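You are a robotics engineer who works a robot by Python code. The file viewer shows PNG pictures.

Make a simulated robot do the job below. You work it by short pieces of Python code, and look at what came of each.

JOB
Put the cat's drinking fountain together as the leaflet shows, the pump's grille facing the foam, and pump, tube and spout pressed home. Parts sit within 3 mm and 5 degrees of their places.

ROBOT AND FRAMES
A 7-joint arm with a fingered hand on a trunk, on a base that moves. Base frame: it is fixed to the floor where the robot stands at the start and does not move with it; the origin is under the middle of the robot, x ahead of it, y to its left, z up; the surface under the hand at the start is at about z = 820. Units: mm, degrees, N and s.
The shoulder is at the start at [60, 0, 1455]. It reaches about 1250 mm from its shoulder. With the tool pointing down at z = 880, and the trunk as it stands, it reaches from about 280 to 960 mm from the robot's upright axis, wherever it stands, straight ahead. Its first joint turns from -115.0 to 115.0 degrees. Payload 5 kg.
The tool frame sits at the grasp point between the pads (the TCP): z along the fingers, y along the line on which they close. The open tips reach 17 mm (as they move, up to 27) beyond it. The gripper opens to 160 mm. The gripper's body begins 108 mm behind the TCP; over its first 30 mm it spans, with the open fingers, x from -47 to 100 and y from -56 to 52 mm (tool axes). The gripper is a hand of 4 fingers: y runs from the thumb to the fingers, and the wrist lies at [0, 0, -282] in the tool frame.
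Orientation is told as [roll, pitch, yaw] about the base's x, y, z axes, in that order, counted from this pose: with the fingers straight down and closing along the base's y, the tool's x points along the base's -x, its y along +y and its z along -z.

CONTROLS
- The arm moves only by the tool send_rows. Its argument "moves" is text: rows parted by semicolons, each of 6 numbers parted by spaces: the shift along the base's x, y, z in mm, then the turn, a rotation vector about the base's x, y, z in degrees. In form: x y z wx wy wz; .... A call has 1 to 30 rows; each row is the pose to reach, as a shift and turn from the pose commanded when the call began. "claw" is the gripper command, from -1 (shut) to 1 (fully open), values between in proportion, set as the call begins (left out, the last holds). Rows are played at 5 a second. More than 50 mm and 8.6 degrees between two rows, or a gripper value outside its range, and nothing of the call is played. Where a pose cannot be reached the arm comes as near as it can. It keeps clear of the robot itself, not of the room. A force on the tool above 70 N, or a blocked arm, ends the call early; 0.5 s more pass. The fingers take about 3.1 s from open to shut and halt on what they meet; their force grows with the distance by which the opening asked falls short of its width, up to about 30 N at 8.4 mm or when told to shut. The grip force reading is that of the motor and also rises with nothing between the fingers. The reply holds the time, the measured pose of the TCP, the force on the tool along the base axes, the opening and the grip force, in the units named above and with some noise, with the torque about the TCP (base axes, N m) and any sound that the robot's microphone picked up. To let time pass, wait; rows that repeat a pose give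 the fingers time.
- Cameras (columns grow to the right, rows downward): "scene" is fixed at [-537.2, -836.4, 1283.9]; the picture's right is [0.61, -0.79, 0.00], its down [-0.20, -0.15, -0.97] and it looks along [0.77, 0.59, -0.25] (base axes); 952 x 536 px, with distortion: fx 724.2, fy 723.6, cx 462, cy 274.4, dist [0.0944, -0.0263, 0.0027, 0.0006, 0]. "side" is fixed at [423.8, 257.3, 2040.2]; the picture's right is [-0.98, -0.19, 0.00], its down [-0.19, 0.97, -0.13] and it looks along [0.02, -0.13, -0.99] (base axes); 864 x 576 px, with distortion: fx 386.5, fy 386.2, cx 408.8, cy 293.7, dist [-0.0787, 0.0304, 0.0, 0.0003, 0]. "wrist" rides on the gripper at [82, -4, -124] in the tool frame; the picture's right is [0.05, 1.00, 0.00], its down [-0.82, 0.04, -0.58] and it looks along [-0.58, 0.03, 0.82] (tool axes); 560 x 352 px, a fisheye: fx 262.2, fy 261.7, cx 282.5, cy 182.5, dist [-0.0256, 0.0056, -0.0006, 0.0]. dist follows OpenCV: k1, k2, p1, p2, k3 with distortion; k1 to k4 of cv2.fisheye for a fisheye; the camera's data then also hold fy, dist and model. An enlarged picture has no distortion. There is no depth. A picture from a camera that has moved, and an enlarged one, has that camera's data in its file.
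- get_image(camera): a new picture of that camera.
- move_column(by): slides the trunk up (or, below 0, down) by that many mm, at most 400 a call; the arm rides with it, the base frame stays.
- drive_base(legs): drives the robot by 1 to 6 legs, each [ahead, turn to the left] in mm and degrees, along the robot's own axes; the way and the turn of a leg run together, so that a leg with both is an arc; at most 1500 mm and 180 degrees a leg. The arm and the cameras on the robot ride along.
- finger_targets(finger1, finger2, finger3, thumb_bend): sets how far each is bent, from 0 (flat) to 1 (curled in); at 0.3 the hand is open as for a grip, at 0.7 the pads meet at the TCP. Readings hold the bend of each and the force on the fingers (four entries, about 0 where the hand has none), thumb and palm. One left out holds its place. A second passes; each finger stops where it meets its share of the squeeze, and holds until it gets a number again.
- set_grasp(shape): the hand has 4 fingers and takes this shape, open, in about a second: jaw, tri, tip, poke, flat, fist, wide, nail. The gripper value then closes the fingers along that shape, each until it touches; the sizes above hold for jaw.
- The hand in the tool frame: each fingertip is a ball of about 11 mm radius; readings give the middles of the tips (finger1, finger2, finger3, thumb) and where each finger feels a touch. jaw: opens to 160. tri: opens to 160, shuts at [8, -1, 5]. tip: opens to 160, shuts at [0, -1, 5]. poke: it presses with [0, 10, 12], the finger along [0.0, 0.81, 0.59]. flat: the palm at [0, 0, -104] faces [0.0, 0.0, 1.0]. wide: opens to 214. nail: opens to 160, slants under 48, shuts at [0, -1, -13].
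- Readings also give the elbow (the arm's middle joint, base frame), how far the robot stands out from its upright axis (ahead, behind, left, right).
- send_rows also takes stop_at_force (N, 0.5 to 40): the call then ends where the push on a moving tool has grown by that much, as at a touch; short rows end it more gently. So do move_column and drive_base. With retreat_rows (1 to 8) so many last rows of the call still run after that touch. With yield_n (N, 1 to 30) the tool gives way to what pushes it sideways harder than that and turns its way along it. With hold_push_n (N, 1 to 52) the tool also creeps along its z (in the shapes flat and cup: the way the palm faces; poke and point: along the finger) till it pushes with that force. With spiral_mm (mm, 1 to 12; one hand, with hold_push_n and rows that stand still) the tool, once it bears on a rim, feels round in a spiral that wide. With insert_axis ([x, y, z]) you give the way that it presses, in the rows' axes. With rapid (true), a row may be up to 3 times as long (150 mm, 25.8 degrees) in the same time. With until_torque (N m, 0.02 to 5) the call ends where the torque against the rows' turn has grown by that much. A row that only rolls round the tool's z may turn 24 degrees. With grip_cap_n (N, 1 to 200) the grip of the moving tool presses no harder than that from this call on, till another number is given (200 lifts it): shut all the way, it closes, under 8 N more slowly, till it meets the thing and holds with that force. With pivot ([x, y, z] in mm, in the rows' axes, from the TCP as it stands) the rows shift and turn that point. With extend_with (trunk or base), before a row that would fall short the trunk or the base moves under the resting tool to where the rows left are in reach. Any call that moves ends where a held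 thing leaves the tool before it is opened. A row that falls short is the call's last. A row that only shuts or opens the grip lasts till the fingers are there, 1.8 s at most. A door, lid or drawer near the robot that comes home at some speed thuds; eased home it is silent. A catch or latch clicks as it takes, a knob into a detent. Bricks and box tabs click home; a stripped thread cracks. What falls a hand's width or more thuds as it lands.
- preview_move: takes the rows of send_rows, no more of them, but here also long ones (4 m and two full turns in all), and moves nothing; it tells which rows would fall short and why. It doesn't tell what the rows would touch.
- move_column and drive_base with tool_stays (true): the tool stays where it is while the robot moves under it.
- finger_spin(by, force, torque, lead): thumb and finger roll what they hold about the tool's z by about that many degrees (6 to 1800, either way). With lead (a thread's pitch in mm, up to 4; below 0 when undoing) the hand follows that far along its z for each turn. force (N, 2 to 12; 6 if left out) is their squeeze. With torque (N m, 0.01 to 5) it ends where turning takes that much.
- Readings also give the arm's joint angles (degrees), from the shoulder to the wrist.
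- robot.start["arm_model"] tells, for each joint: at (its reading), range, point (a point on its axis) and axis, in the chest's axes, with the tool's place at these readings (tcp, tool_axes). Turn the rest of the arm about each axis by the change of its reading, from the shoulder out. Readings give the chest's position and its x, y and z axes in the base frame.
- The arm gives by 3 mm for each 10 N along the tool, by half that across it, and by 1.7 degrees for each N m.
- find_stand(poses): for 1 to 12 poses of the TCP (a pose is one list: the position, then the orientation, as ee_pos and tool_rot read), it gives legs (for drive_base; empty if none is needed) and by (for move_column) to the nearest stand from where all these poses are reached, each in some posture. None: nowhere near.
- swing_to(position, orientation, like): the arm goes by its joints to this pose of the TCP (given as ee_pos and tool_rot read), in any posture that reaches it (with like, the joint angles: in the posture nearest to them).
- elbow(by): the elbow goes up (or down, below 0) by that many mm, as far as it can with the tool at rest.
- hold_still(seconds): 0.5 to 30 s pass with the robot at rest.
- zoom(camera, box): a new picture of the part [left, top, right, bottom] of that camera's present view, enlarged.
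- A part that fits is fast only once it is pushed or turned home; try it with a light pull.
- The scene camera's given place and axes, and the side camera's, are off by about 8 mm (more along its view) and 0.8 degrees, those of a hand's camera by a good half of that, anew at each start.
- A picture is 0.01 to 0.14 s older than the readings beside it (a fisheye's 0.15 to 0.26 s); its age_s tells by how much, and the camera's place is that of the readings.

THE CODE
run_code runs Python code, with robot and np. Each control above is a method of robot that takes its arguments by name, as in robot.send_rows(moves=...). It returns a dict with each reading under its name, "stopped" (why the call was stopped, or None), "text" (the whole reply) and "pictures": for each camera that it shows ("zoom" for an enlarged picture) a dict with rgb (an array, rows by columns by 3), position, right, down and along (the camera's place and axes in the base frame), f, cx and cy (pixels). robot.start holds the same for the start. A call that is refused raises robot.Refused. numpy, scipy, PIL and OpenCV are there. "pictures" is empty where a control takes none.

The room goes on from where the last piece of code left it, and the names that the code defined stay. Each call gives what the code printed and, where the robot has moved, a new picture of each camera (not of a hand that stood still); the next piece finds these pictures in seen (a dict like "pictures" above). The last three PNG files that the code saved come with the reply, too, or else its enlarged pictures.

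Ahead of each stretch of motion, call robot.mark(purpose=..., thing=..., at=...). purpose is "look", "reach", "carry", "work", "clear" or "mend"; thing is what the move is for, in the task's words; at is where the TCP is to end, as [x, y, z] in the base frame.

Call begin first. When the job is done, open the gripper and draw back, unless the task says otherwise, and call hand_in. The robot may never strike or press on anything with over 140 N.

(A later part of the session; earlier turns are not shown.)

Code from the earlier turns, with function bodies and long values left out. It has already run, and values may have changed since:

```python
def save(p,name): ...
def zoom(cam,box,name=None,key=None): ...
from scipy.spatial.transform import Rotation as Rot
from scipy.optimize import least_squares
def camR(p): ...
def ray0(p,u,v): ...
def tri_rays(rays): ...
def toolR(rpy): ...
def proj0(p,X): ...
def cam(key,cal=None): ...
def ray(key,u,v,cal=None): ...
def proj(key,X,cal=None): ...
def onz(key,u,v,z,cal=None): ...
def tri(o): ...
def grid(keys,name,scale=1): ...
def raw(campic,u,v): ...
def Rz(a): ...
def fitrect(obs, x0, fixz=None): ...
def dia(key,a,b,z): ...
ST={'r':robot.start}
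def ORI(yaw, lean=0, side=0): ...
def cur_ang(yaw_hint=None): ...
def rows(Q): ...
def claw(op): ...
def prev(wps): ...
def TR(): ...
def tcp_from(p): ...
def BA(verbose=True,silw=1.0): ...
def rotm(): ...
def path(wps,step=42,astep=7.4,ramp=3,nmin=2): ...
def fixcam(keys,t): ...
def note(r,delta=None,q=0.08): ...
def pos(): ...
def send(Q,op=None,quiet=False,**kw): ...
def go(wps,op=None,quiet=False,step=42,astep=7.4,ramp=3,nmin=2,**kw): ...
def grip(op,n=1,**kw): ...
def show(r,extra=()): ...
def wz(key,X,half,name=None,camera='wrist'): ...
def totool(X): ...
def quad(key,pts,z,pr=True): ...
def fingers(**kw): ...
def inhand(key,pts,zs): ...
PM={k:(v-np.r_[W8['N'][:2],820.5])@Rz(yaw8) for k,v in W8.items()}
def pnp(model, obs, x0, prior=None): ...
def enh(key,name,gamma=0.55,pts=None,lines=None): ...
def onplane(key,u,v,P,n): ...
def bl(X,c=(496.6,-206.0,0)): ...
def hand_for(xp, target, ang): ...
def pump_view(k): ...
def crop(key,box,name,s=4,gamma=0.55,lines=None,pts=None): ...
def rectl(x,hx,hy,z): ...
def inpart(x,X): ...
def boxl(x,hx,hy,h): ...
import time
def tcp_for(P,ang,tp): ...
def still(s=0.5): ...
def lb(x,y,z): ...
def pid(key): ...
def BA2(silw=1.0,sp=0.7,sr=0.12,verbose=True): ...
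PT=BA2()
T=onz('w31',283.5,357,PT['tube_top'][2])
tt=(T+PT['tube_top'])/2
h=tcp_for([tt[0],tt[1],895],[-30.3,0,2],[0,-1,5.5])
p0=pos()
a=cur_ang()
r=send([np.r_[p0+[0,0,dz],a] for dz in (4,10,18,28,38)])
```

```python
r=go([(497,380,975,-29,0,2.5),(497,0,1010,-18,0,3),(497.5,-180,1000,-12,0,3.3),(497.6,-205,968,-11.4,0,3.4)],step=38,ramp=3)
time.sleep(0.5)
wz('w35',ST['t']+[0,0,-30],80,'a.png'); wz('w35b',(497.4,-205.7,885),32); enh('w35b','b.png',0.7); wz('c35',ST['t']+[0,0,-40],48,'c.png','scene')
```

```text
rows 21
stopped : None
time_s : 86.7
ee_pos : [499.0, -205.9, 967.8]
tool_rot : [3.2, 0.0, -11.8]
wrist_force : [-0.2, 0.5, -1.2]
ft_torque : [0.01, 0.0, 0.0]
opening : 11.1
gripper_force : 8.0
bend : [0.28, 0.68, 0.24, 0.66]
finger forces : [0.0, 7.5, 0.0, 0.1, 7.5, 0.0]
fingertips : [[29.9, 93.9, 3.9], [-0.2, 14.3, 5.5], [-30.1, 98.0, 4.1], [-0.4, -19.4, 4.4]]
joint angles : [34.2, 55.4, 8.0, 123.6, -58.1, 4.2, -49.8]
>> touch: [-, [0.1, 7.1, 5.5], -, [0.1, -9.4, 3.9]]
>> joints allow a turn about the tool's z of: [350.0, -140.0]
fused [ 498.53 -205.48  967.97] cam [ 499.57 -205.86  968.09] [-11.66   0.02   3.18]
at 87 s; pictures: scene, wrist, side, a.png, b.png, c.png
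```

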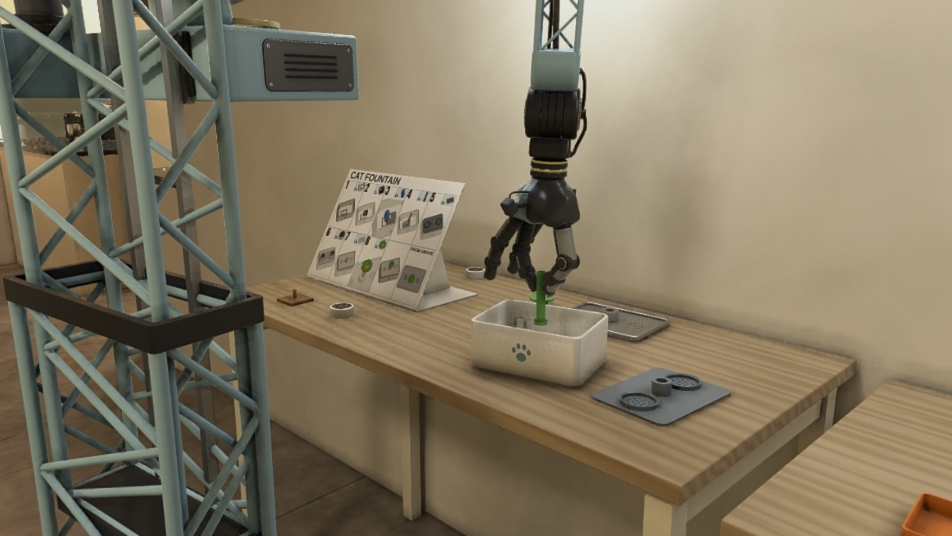

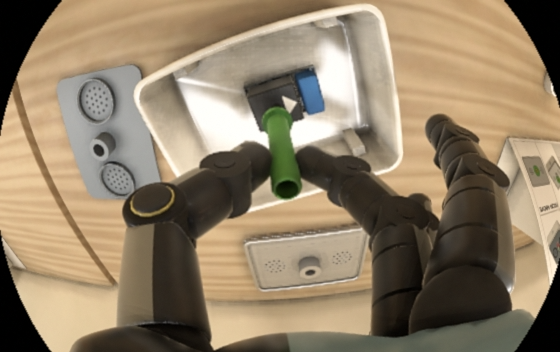

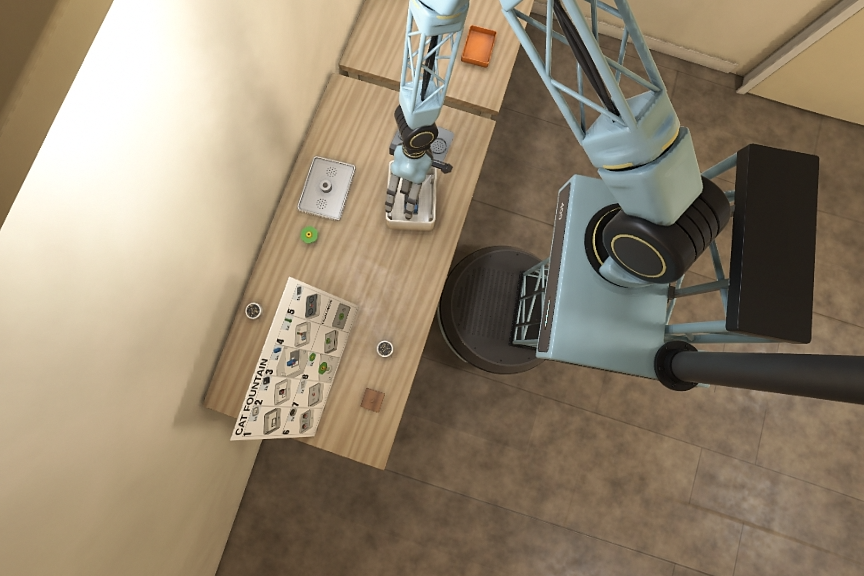

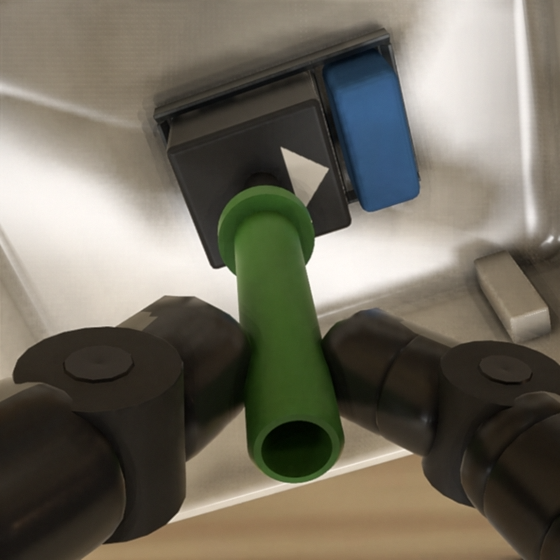

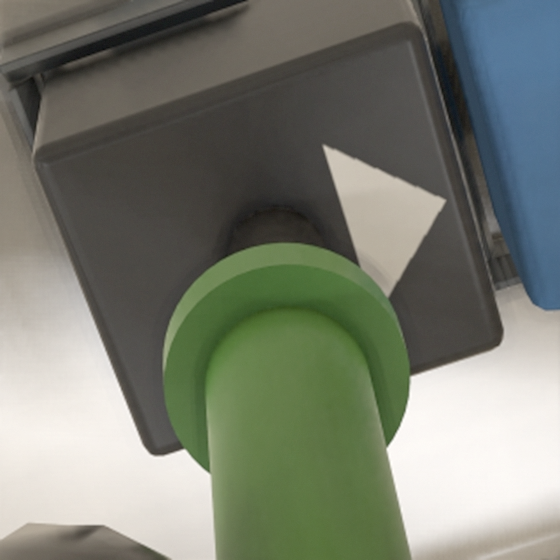

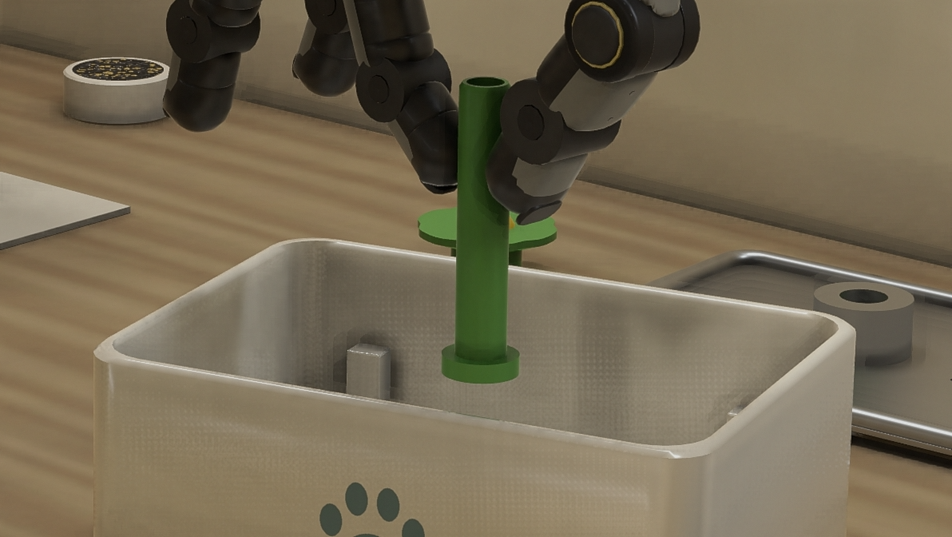

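```python
def fitcirc(obs,pts,x0,prior=None,free=()):
    # part pose x=(pos,lean,side) with yaw 0; obs: (key,u,v,height,radius) on circles; pts: (key,u,v,height) on the axis
    def f(x):
        n=ORI(0,x[3],x[4]).apply([0,0,1]); r=[]; ex=dict(zip(free,x[5:]))
        for key,u,v,h,R in obs:
            h=ex.get(h,h); R=ex.get(R,R)
            C=x[:3]+n*h; o,d=ray(key,u,v); P=o+d*((C-o)@n)/(d@n); e=P-C; e/=np.linalg.norm(e); t=np.cross(n,e); m=np.cross(t,d); m/=np.linalg.norm(m)
            r.append((C+e*R-o)@m)
        for key,u,v,h in pts:
            h=ex.get(h,h); o,d=ray(key,u,v); w=x[:3]+n*h-o; r+=list(w-d*(w@d))
        if prior: r+=list(prior(x))
        return np.array(r)
    s=least_squares(f,x0); return s.x,np.round(s.fun,2)
ob=[('w35b',163,375,6,'R'),('w35b',410,378,6,'R'),('w35b',283,262,6,'R'),('w35b',185,448,6,'R'),('w35b',399,425,6,'R'),('w35b',283,243,0,'R'),('w35b',196,322,6,'R')]
pt=[('w35',297.5,449,'L'),('c35',484,83,'L'),('c35',480,372,0),('c35',481,353,6)]
xt,e=fitcirc(ob[:-1],pt,[497,-205,894,0,0,12,92],free=('R','L')); print(xt,e)
o35=[('w35b',k,*v) for k,v in {'A':(447,201),'L':(322.5,144),'t1':(35,158),'t2':(418,21),'t3':(503,342),'t4':(149,457)}.items()]
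xq,e=pnp(PM,o35,[497,-205,831,8,0,0],prior=lambda x:[x[4]*3,x[5]*3]); print(xq,e)
xq2,e=pnp(PM,o35,[497,-205,831,8,0,0],prior=lambda x:[x[4]*3,x[5]*3,(x[2]-831.5)*5]); print(xq2,e,PT['Nb'],PT['Ab'])
```

```text
[ 498.39 -206.77  895.41    0.39   -0.87   12.     91.58] [ 0.04  0.03  0.11 -0.03 -0.02 -0.14 -0.14  0.17 -0.11  0.14 -0.17  0.11  0.07 -0.08  0.05 -0.07  0.09 -0.06]
[ 499.1  -206.03  827.82    8.38    0.      0.  ] 0.17833142159581963
[ 497.87 -206.03  831.49    8.39    0.01    0.01] 0.2690448615877178 [ 497.35 -205.72  879.67] [ 494.69 -186.43  867.37]
at 87 s; pictures: none, as the robot has not moved
```

```python
def hand_for_axis(xt,target):
    n=ORI(0,xt[3],xt[4]).apply([0,0,1]); ax=np.cross(n,[0,0,1]); dR=Rot.from_rotvec(ax)
    return np.r_[np.array(target)+dR.apply(ST['t']-xt[:3]),(dR*rotm()).as_euler('ZYX',degrees=True)]
h=hand_for_axis(xt,[497.7,-205.9,886]); print(h)
Q=[np.r_[h[:2],h[2]-dz,h[3:]] for dz in (-3,0,3,6,9,12,15,18,21)]
r=send(Q,stop_at_force=4)
time.sleep(0.5)
wz('w36b',(497.4,-205.7,875),32); enh('w36b','b.png',0.7); wz('c36',ST['t']+[0,0,-20],48,'c.png','scene')
```

```text
[ 497.34 -205.71  958.57  -11.66   -0.18    4.12]
rows 9
stopped : stopped in row 9: the force on the tool changed by as much as was asked; the commanded pose now lies on the row's line, as far along as the tool got
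time_s : 89.6
ee_pos : [496.7, -204.5, 938.3]
tool_rot : [4.0, -0.1, -11.7]
wrist_force : [0.7, -0.6, 1.3]
ft_torque : [-0.03, 0.01, 0.01]
opening : 11.5
gripper_force : 8.2
bend : [0.28, 0.68, 0.24, 0.66]
finger forces : [0.0, 8.0, 0.0, 0.1, 8.8, 0.0]
fingertips : [[29.9, 93.9, 3.9], [-0.2, 14.3, 5.5], [-30.1, 98.0, 4.1], [-0.4, -19.4, 4.4]]
joint angles : [32.2, 58.7, 5.1, 122.1, -58.3, 0.6, -49.5]
>> touch: [-, [0.0, 7.3, 6.4], -, [0.4, -8.9, 4.6]]
>> joints allow a turn about the tool's z of: [360.0, -220.0]
>> heard: snap
>> stopped in row 9: the force on the tool changed by as much as was asked; the commanded pose now lies on the row's line, as far along as the tool got
fused [ 496.63 -204.79  938.78] cam [ 496.57 -205.08  939.25] [-11.69  -0.04   4.02]
at 90 s; pictures: scene, wrist, side, b.png, c.png
```

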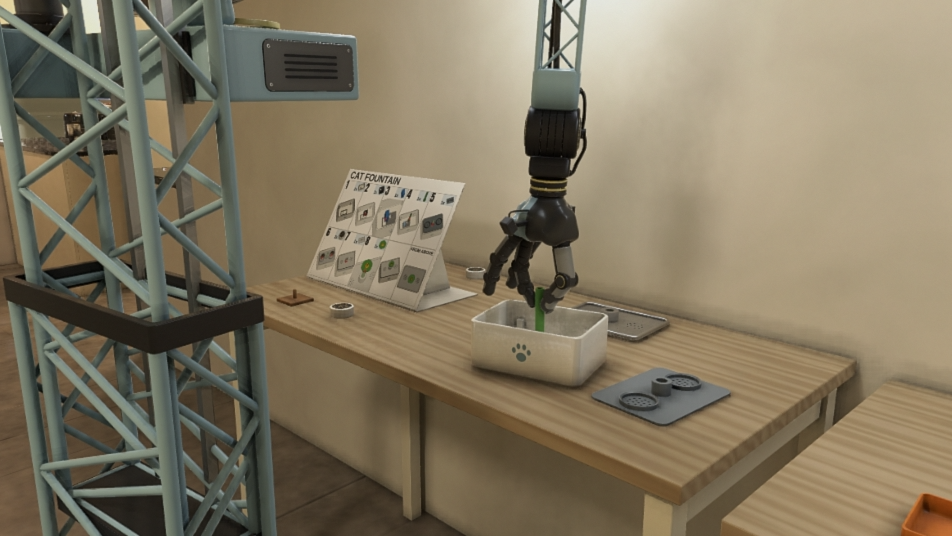

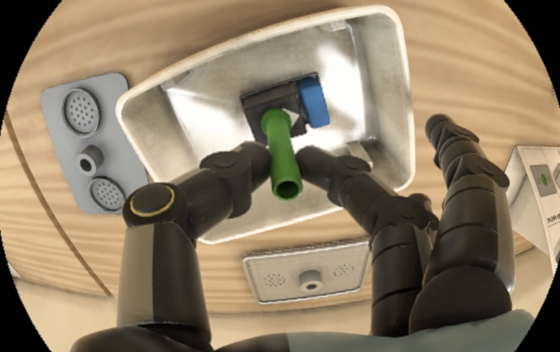

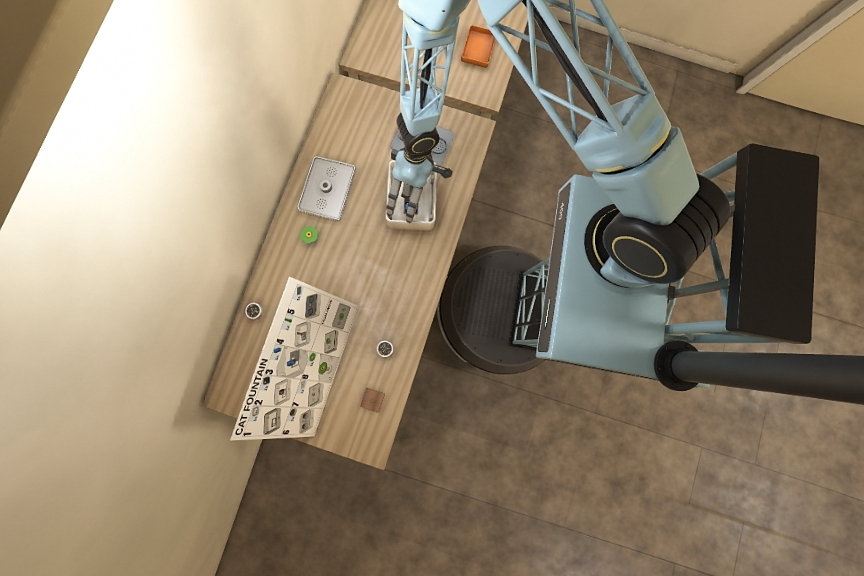

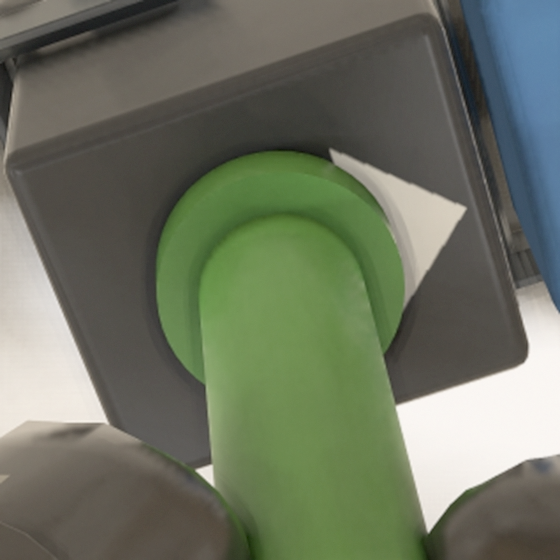

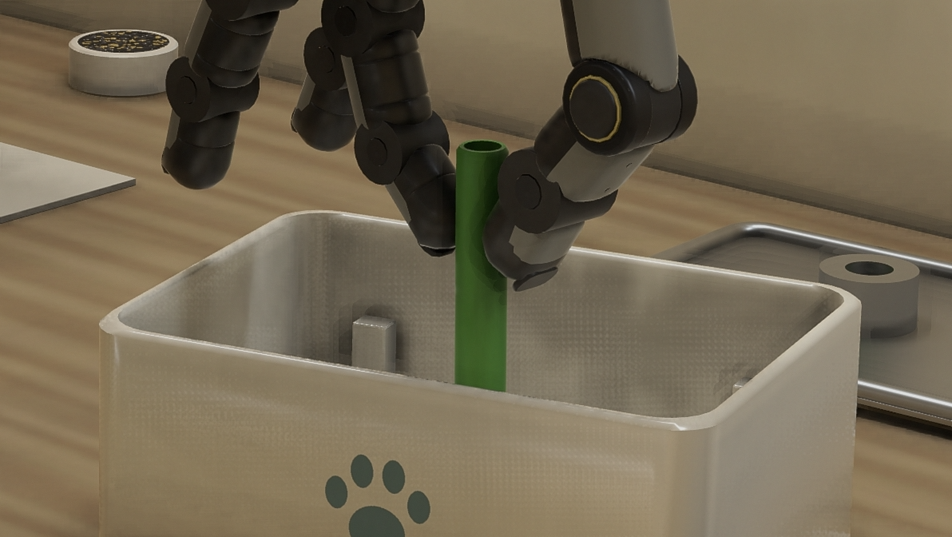

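```python
robot.mark(purpose='work',thing='tube',at=[496.7,-204.8,937])
p0=pos(); a=cur_ang()
r=send([np.r_[p0+[0,0,dz],a] for dz in (-1.5,-3,-3,-3)],quiet=True); print(ST['t'],[l for l in r['text'].split('\n') if 'mean' in l or 'heard' in l],r['finger forces'])
r=send([np.r_[p0+[0,0,dz],a] for dz in (0,2,2,2)],quiet=True); print(ST['t'],[l for l in r['text'].split('\n') if 'mean' in l or 'heard' in l],r['finger forces'])
time.sleep(0.5)
wz('w37b',(497.4,-205.7,875),32); enh('w37b','b.png',0.7); wz('c37',ST['t']+[0,0,-20],48,'c.png','scene')
print(onz('c37',482,147,958.5))
```

```text
[ 496.51 -204.88  937.38] ['mean force: [0.93, -0.74, 6.71]'] [0.1, 9.0, 0.0, 0.0, 9.4, 0.1]
[ 496.75 -205.24  939.72] ['mean force: [0.9, 0.2, -3.27]'] [0.1, 7.2, 0.1, 0.0, 6.7, 0.0]
[ 496.38 -204.92  958.5 ]
at 91 s; pictures: scene, wrist, side, b.png, c.png
```

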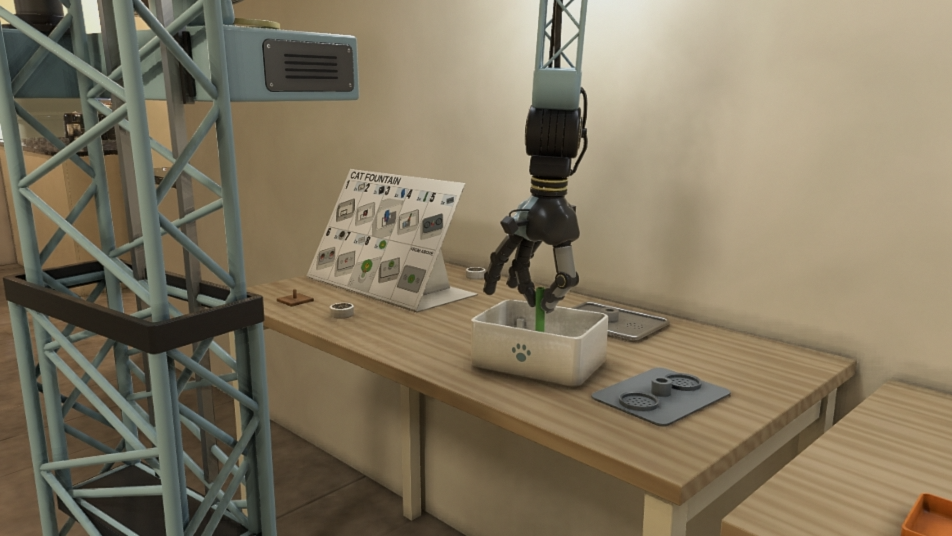

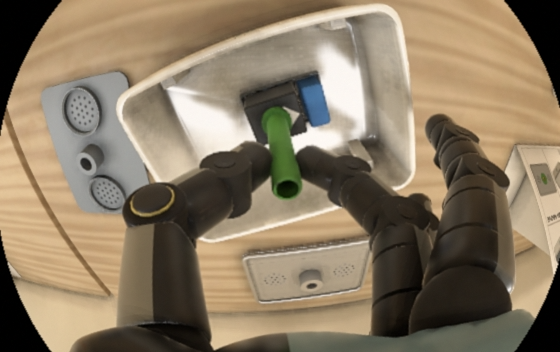

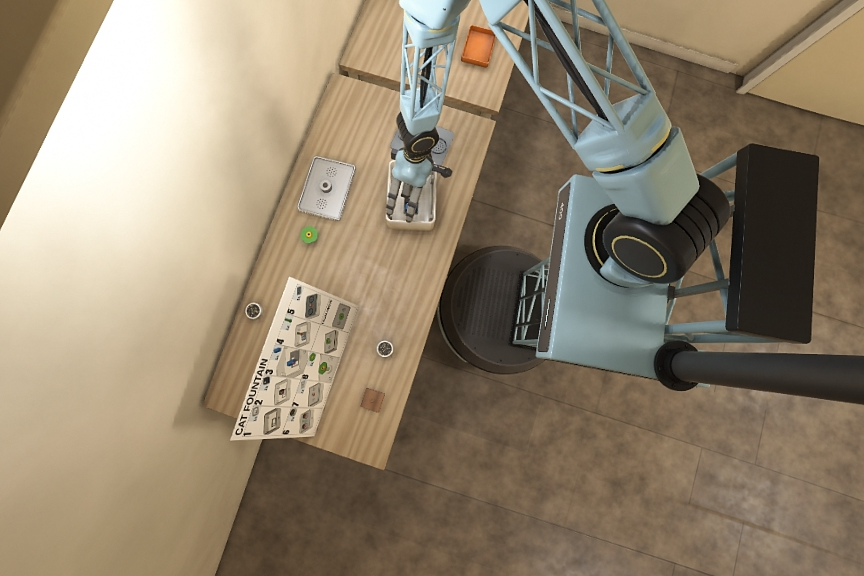

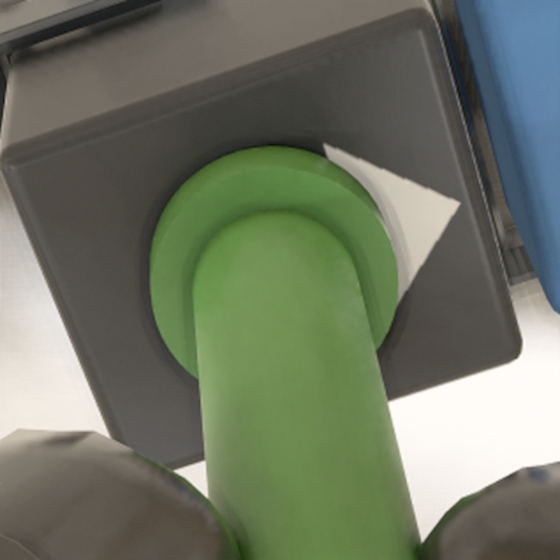

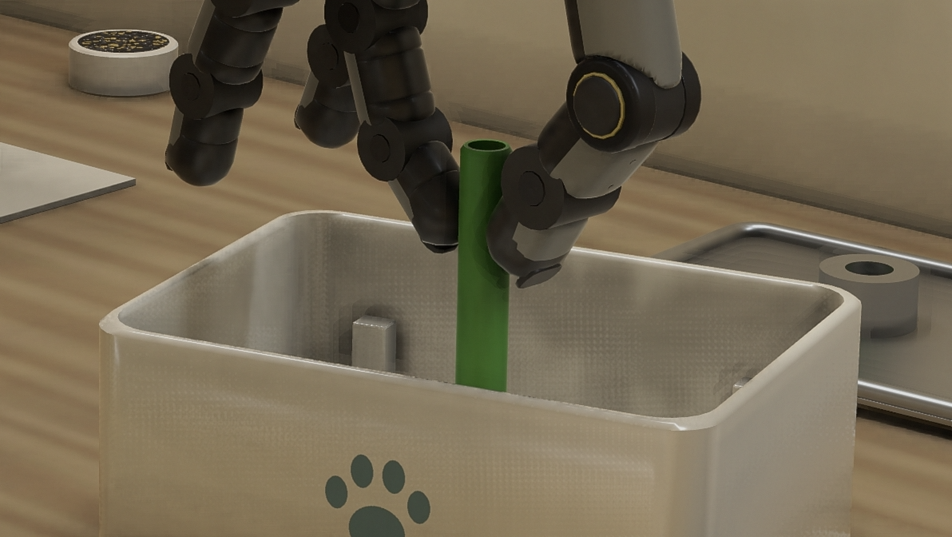

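```python
robot.mark(purpose='clear',thing='tube',at=[497,-215,985])
r=fingers(finger1=0.3,finger3=0.3,finger2=0.585,thumb_bend=0.585)
time.sleep(0.8)
r0=robot.get_image(camera='wrist')
TB=PT['tray_boss']; print(TB, np.degrees(np.arctan2(*(PT['tray_far']-PT['tray_near'])[1::-1])))
wz('c38',ST['t']+[0,0,-20],48,'c.png','scene'); wz('w38',ST['t']+[0,0,-20],80,'a.png')
```

```text
stopped : None
time_s : 92.7
ee_pos : [496.7, -205.9, 940.0]
tool_rot : [4.0, -0.1, -11.8]
wrist_force : [-0.6, -0.5, -0.5]
ft_torque : [-0.05, 0.01, 0.0]
opening : 113.4
gripper_force : 0.0
bend : [0.3, 0.63, 0.3, 0.59]
finger forces : [0.1, 0.1, 0.1, 0.0, 0.0, 0.1]
fingertips : [[30.0, 91.2, 6.3], [-0.2, 23.3, 5.3], [-30.2, 90.8, 6.2], [0.3, -35.2, 3.5]]
joint angles : [32.7, 58.5, 5.6, 122.1, -58.4, 1.1, -49.6]
>> mean force: [0.24, 0.32, -0.83]
fused [ 496.81 -205.39  940.65] cam [ 497.2  -205.63  941.13] [-11.59  -0.09   4.07]
[ 501.5  -424.6   846.39] -11.569610654667827
at 93 s; pictures: scene, wrist, side, c.png, a.png
```

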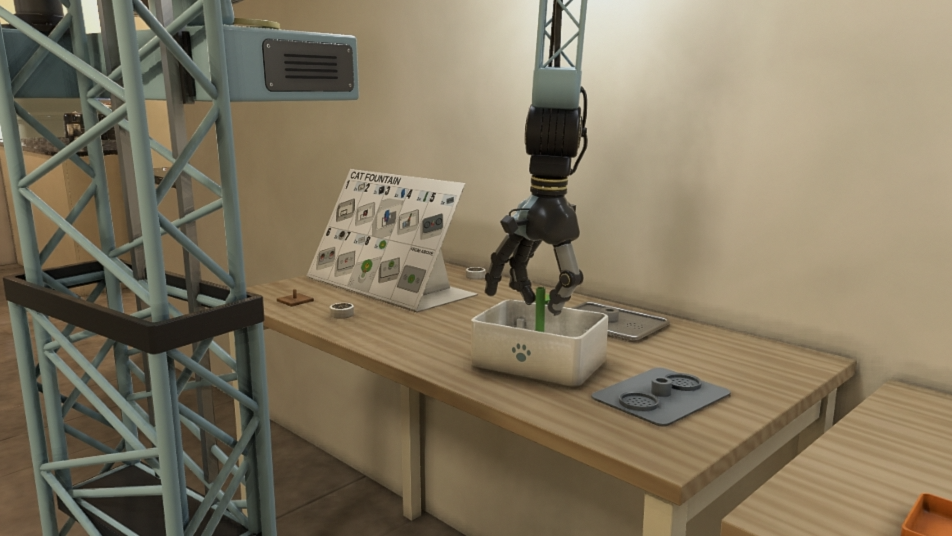

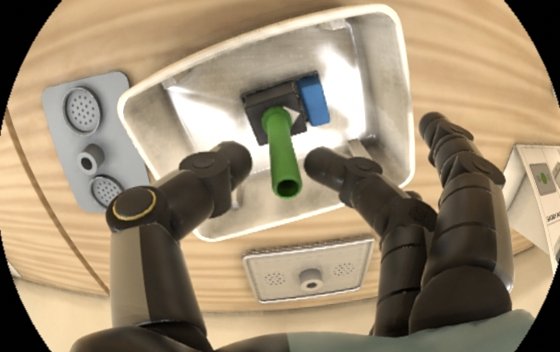

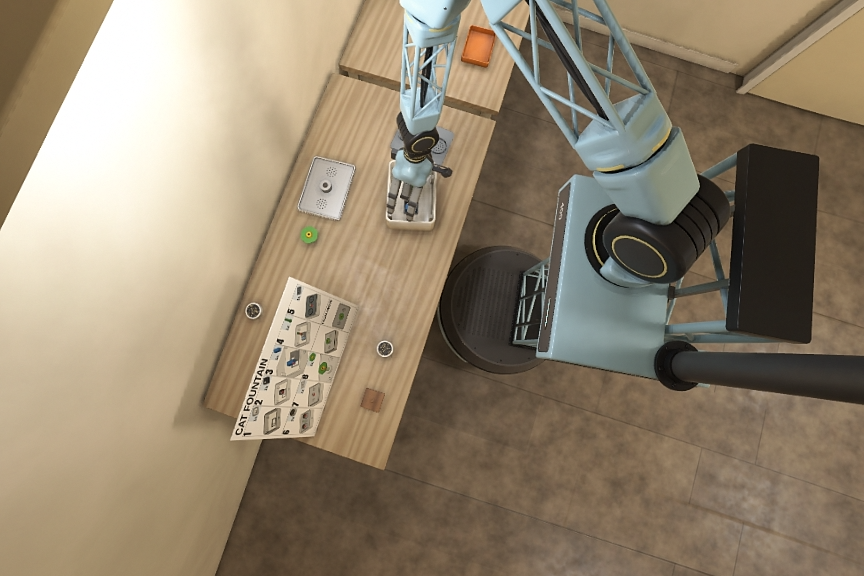

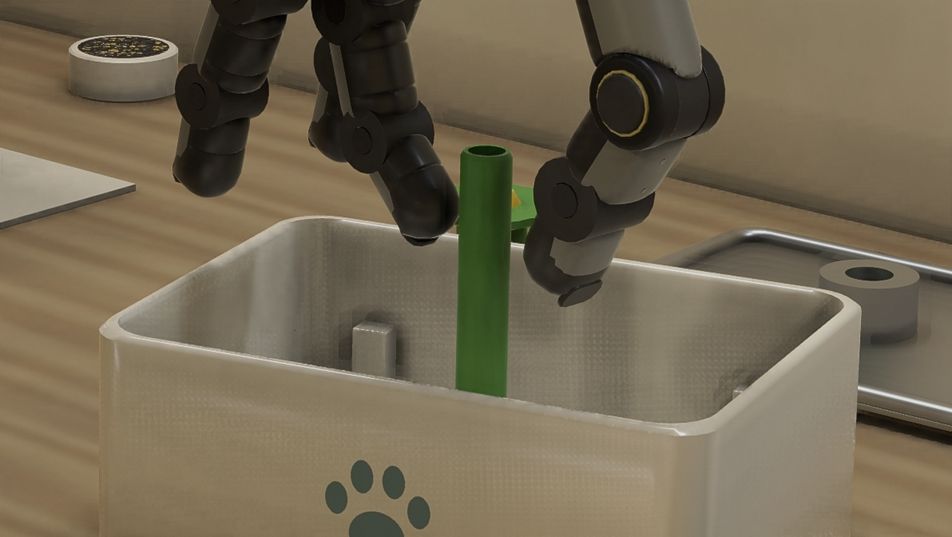

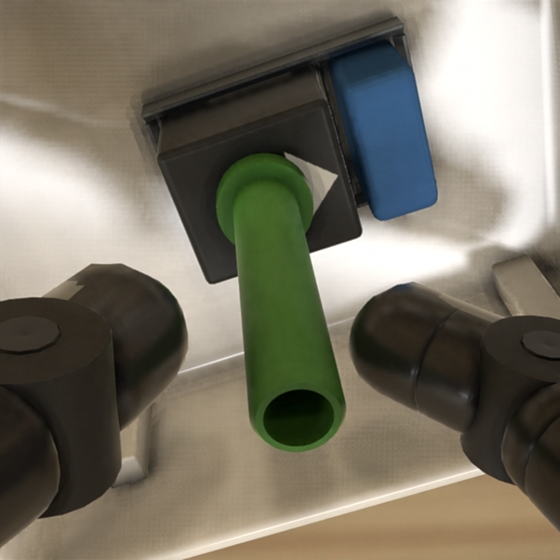

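```python
print('tube top',tri([('c38',486,151),('w38',298.5,419)]))
robot.mark(purpose='reach',thing='tray',at=[501.3,-424.8,845])
p0=pos()
r=go([(p0[0],p0[1]+2,975,-11.7,0,3.5),(498,-250,1000,-12.5,0,3),(500,-370,985,-14,0,2.3),(501.3,-422,925,-15,0,2),(501.3,-424.6,880,-15,0,2)],step=32,ramp=2)
time.sleep(0.5)
wz('w39',TB+[0,0,-15],110,'a.png'); wz('w39b',TB+[0,0,-5],45,'b.png'); wz('c39',TB+[0,40,20],60,'c.png','scene')
print(proj('w39b',TB),proj('w39',np.array([PT['tray_near'],PT['tray_far']])))
```

```text
tube top (array([ 497.66, -205.55,  958.8 ]), [0.012819807630426552, 0.01281980763019077])
rows 12
stopped : None
time_s : 95.8
ee_pos : [501.4, -422.7, 881.0]
tool_rot : [2.3, -0.2, -15.2]
wrist_force : [0.7, 0.4, 0.1]
ft_torque : [0.0, 0.03, -0.01]
opening : 114.2
gripper_force : 0.1
bend : [0.3, 0.58, 0.3, 0.58]
finger forces : [0.0, 0.0, 0.0, 0.0, 0.1, 0.0]
fingertips : [[30.0, 91.2, 6.3], [-0.2, 35.6, 7.0], [-30.2, 90.8, 6.2], [-0.1, -36.7, 4.0]]
joint angles : [61.1, 70.9, 20.2, 99.9, -56.8, 20.7, -73.6]
>> joints allow a turn about the tool's z of: [350.0, -110.0]
fused [ 501.55 -424.02  880.67] cam [ 502.31 -423.92  881.94] [-15.23  -0.18   2.37]
[288.76 325.91] [[278.34 140.05]
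 [285.48 439.95]]
at 96 s; pictures: scene, wrist, side, a.png, b.png, c.png
```

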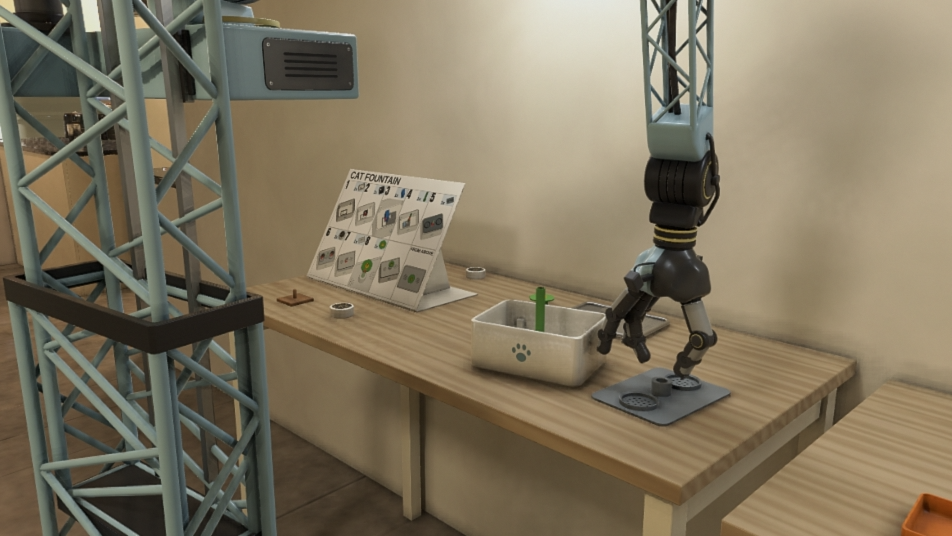

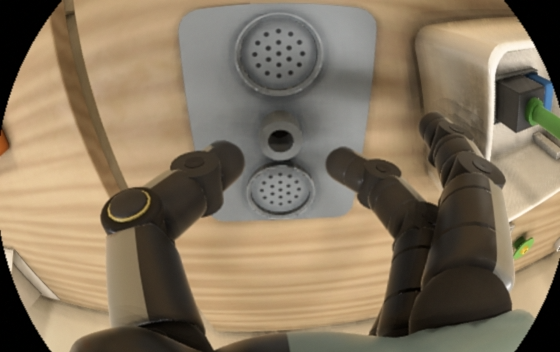

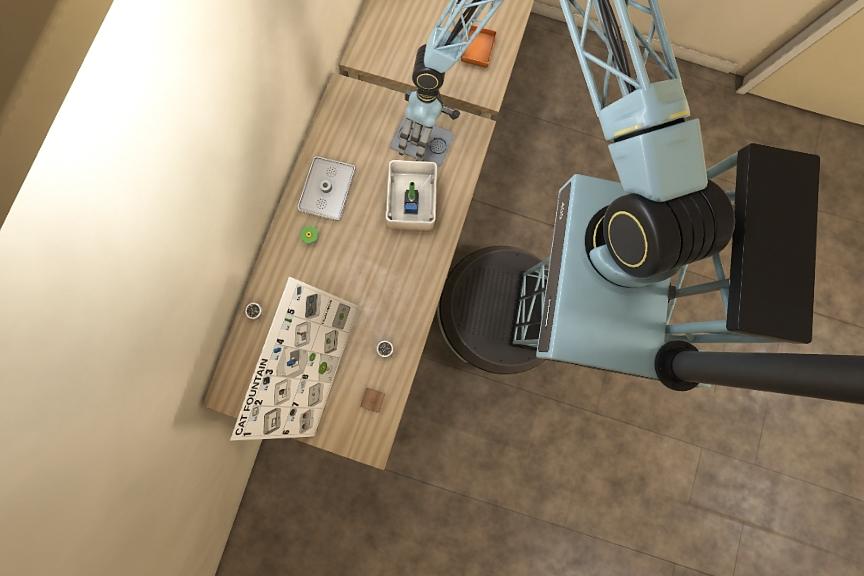

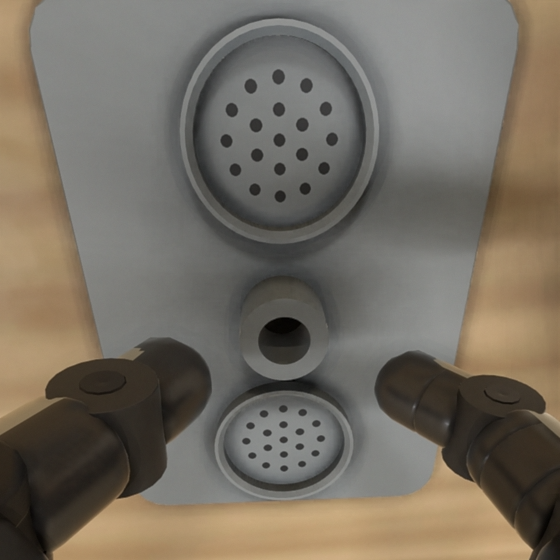

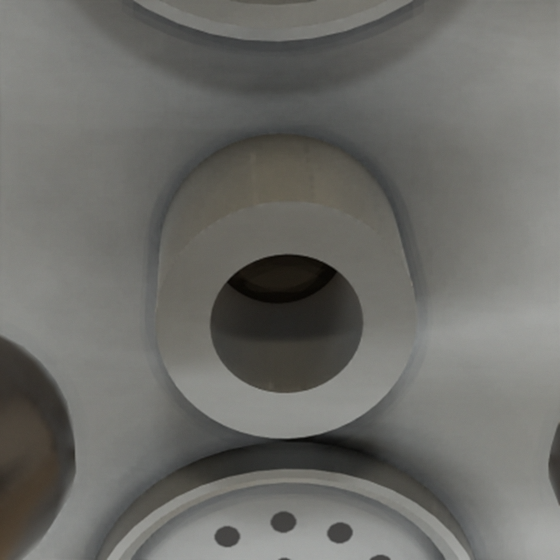

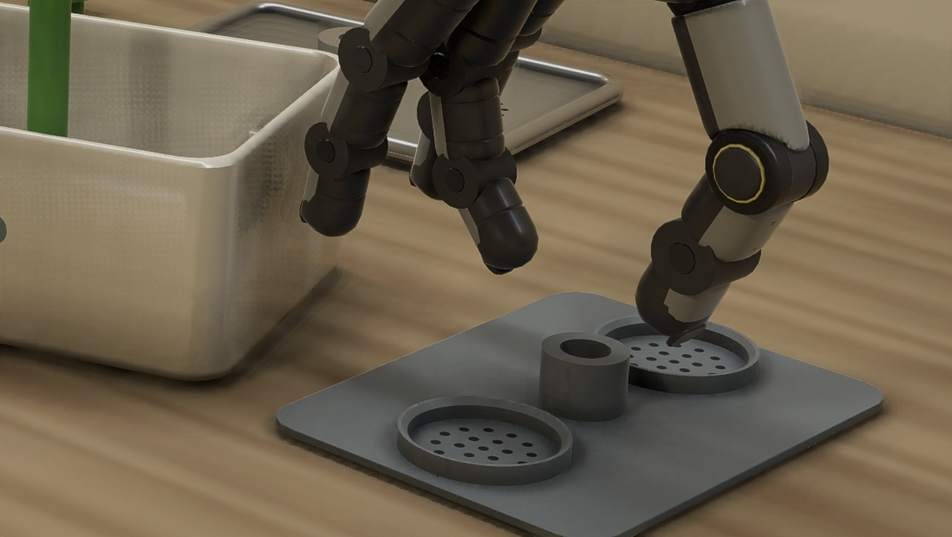

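```python
wz('s39',(497,-205,900),42,'a.png','side')
B=onz('w39b',286.7,324,TB[2]); print(B)
h=tcp_for([B[0],B[1],840],[-15,0,1.2],[0,-0.5,5]); print(h)
Q=[np.r_[h[:2],z,h[3:]] for z in (872,862,853,848,845.8,844.6)]
r=send(Q,stop_at_force=2,quiet=True); print(r['stopped'],ST['t'],r['ee_pos'],r['tcp_cam'],r['wrist_force'],r['finger forces'])
time.sleep(0.5)
wz('c40',TB+[0,30,10],45,'b.png','scene'); wz('w40b',TB+[0,0,-5],55,'c.png')
```

```text
[ 501.21 -424.78  846.39]
[ 501.31 -424.4   845.01  -15.      0.      1.2 ]
None [ 501.35 -424.72  844.55] [501.1, -426.2, 843.9] [ 501.77 -424.34  845.06] [0.1, 0.6, 0.0] [0.0, 0.0, 0.0, 0.0, 0.0, 0.0]
at 98 s; pictures: scene, wrist, side, a.png, b.png, c.png
```

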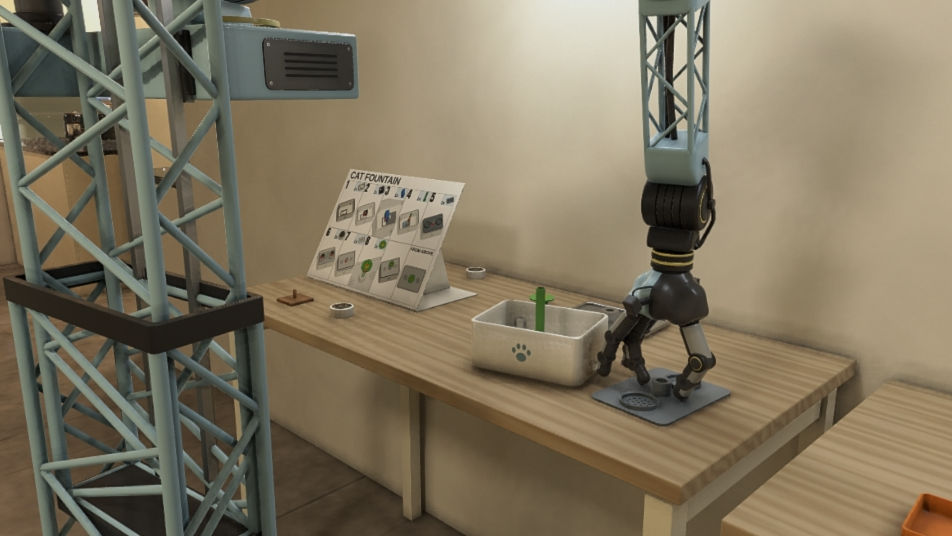

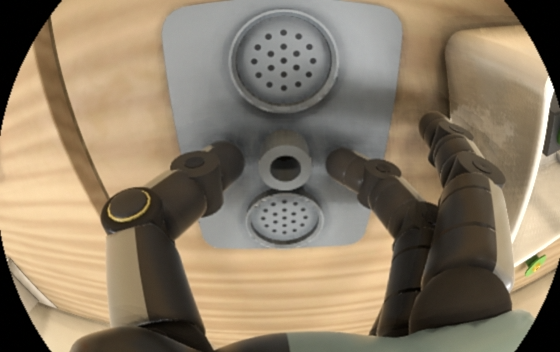

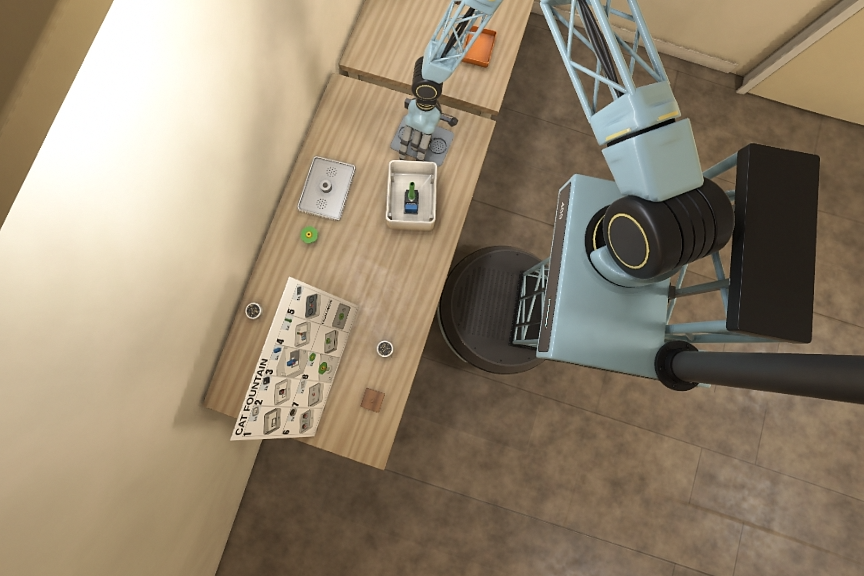

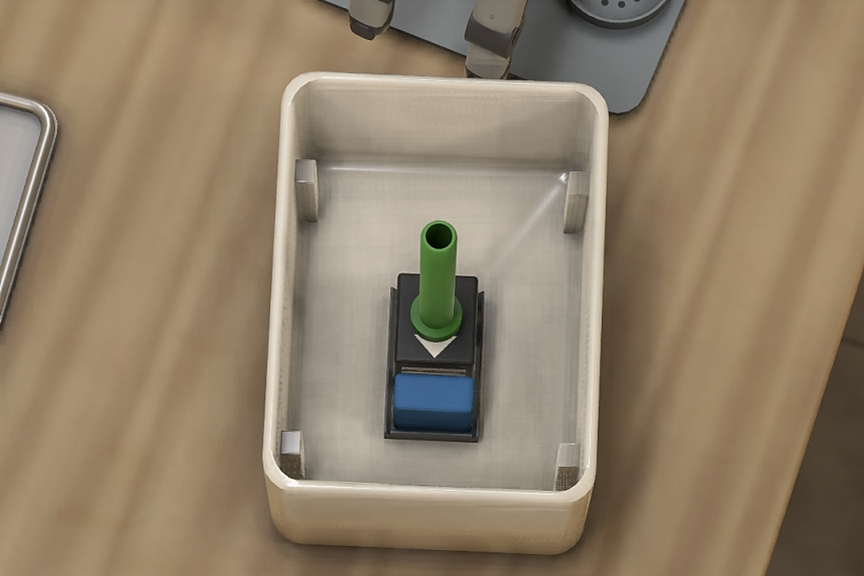

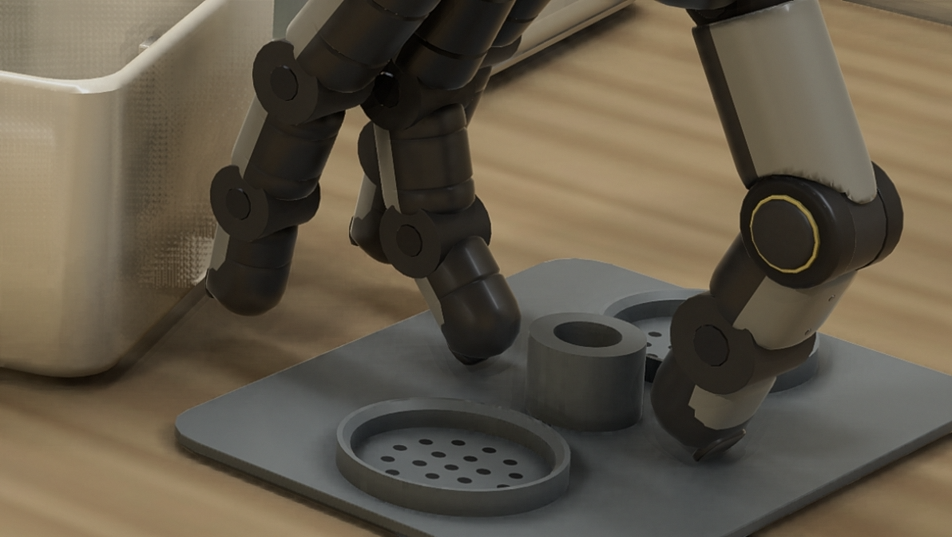

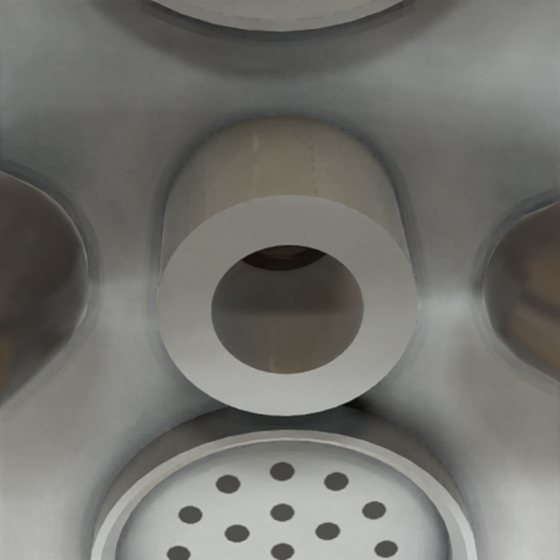

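```python
Rt=TR(); gaps=[]
for u,v in [(473,364),(697,462)]:
    X=onplane('c40',u,v,ST['t']+Rt[:,0]*(0 if u<600 else 5),Rt[:,0]); print(totool(X),X[2]); gaps.append(X[2]-824.6)
print('plate',tri([('c40',449,466),('w39',279.5,139.5)]),gaps)
dz=float(np.clip(min(gaps)-0.3,0,2.5)); print(dz)
p0=pos(); a=cur_ang()
r=send([np.r_[p0+[0,0,-dz],a]]*4,op=0,grip_cap_n=8)
time.sleep(0.8)
wz('c41',TB+[0,30,10],45,'b.png','scene'); wz('w41',TB+[0,0,-15],125,'c.png')
```

```text
[-0.   35.78 19.11] 826.1488817092416
[  5.   -39.8   17.82] 825.959444750247
plate (array([ 445.5 , -412.7 ,  826.21]), [0.10753515574829875, 0.10753515574837495]) [np.float64(1.5488817092415275), np.float64(1.3594447502470075)]
1.0594447502470075
innovation [-0.3  -3.77  0.32]
rows 4
stopped : None
time_s : 99.2
ee_pos : [501.5, -429.9, 844.6]
tool_rot : [0.4, -0.1, -14.8]
wrist_force : [0.5, -8.1, 2.3]
ft_torque : [-0.31, 0.02, 0.07]
opening : 27.6
gripper_force : 0.1
bend : [0.12, 0.6, 0.02, 0.65]
finger forces : [7.1, 0.8, 0.0, 0.0, 4.3, 0.1]
fingertips : [[30.1, 112.4, -3.8], [0.2, 28.2, 6.9], [-30.6, 123.7, -15.5], [0.1, -22.1, 3.8]]
joint angles : [57.7, 73.9, 16.3, 97.2, -58.5, 18.0, -71.0]
>> mean force: [0.03, -7.65, 1.8]
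>> touch: [[36.8, 124.5, -0.2], [1.2, 22.0, 8.3], -, [-0.1, -24.0, 17.6]]
>> joints allow a turn about the tool's z of: [350.0, -110.0]
fused [ 501.08 -429.41  844.48] cam [ 500.62 -429.5   844.41] [-14.61  -0.05   0.44]
at 99 s; pictures: scene, wrist, side, b.png, c.png
```

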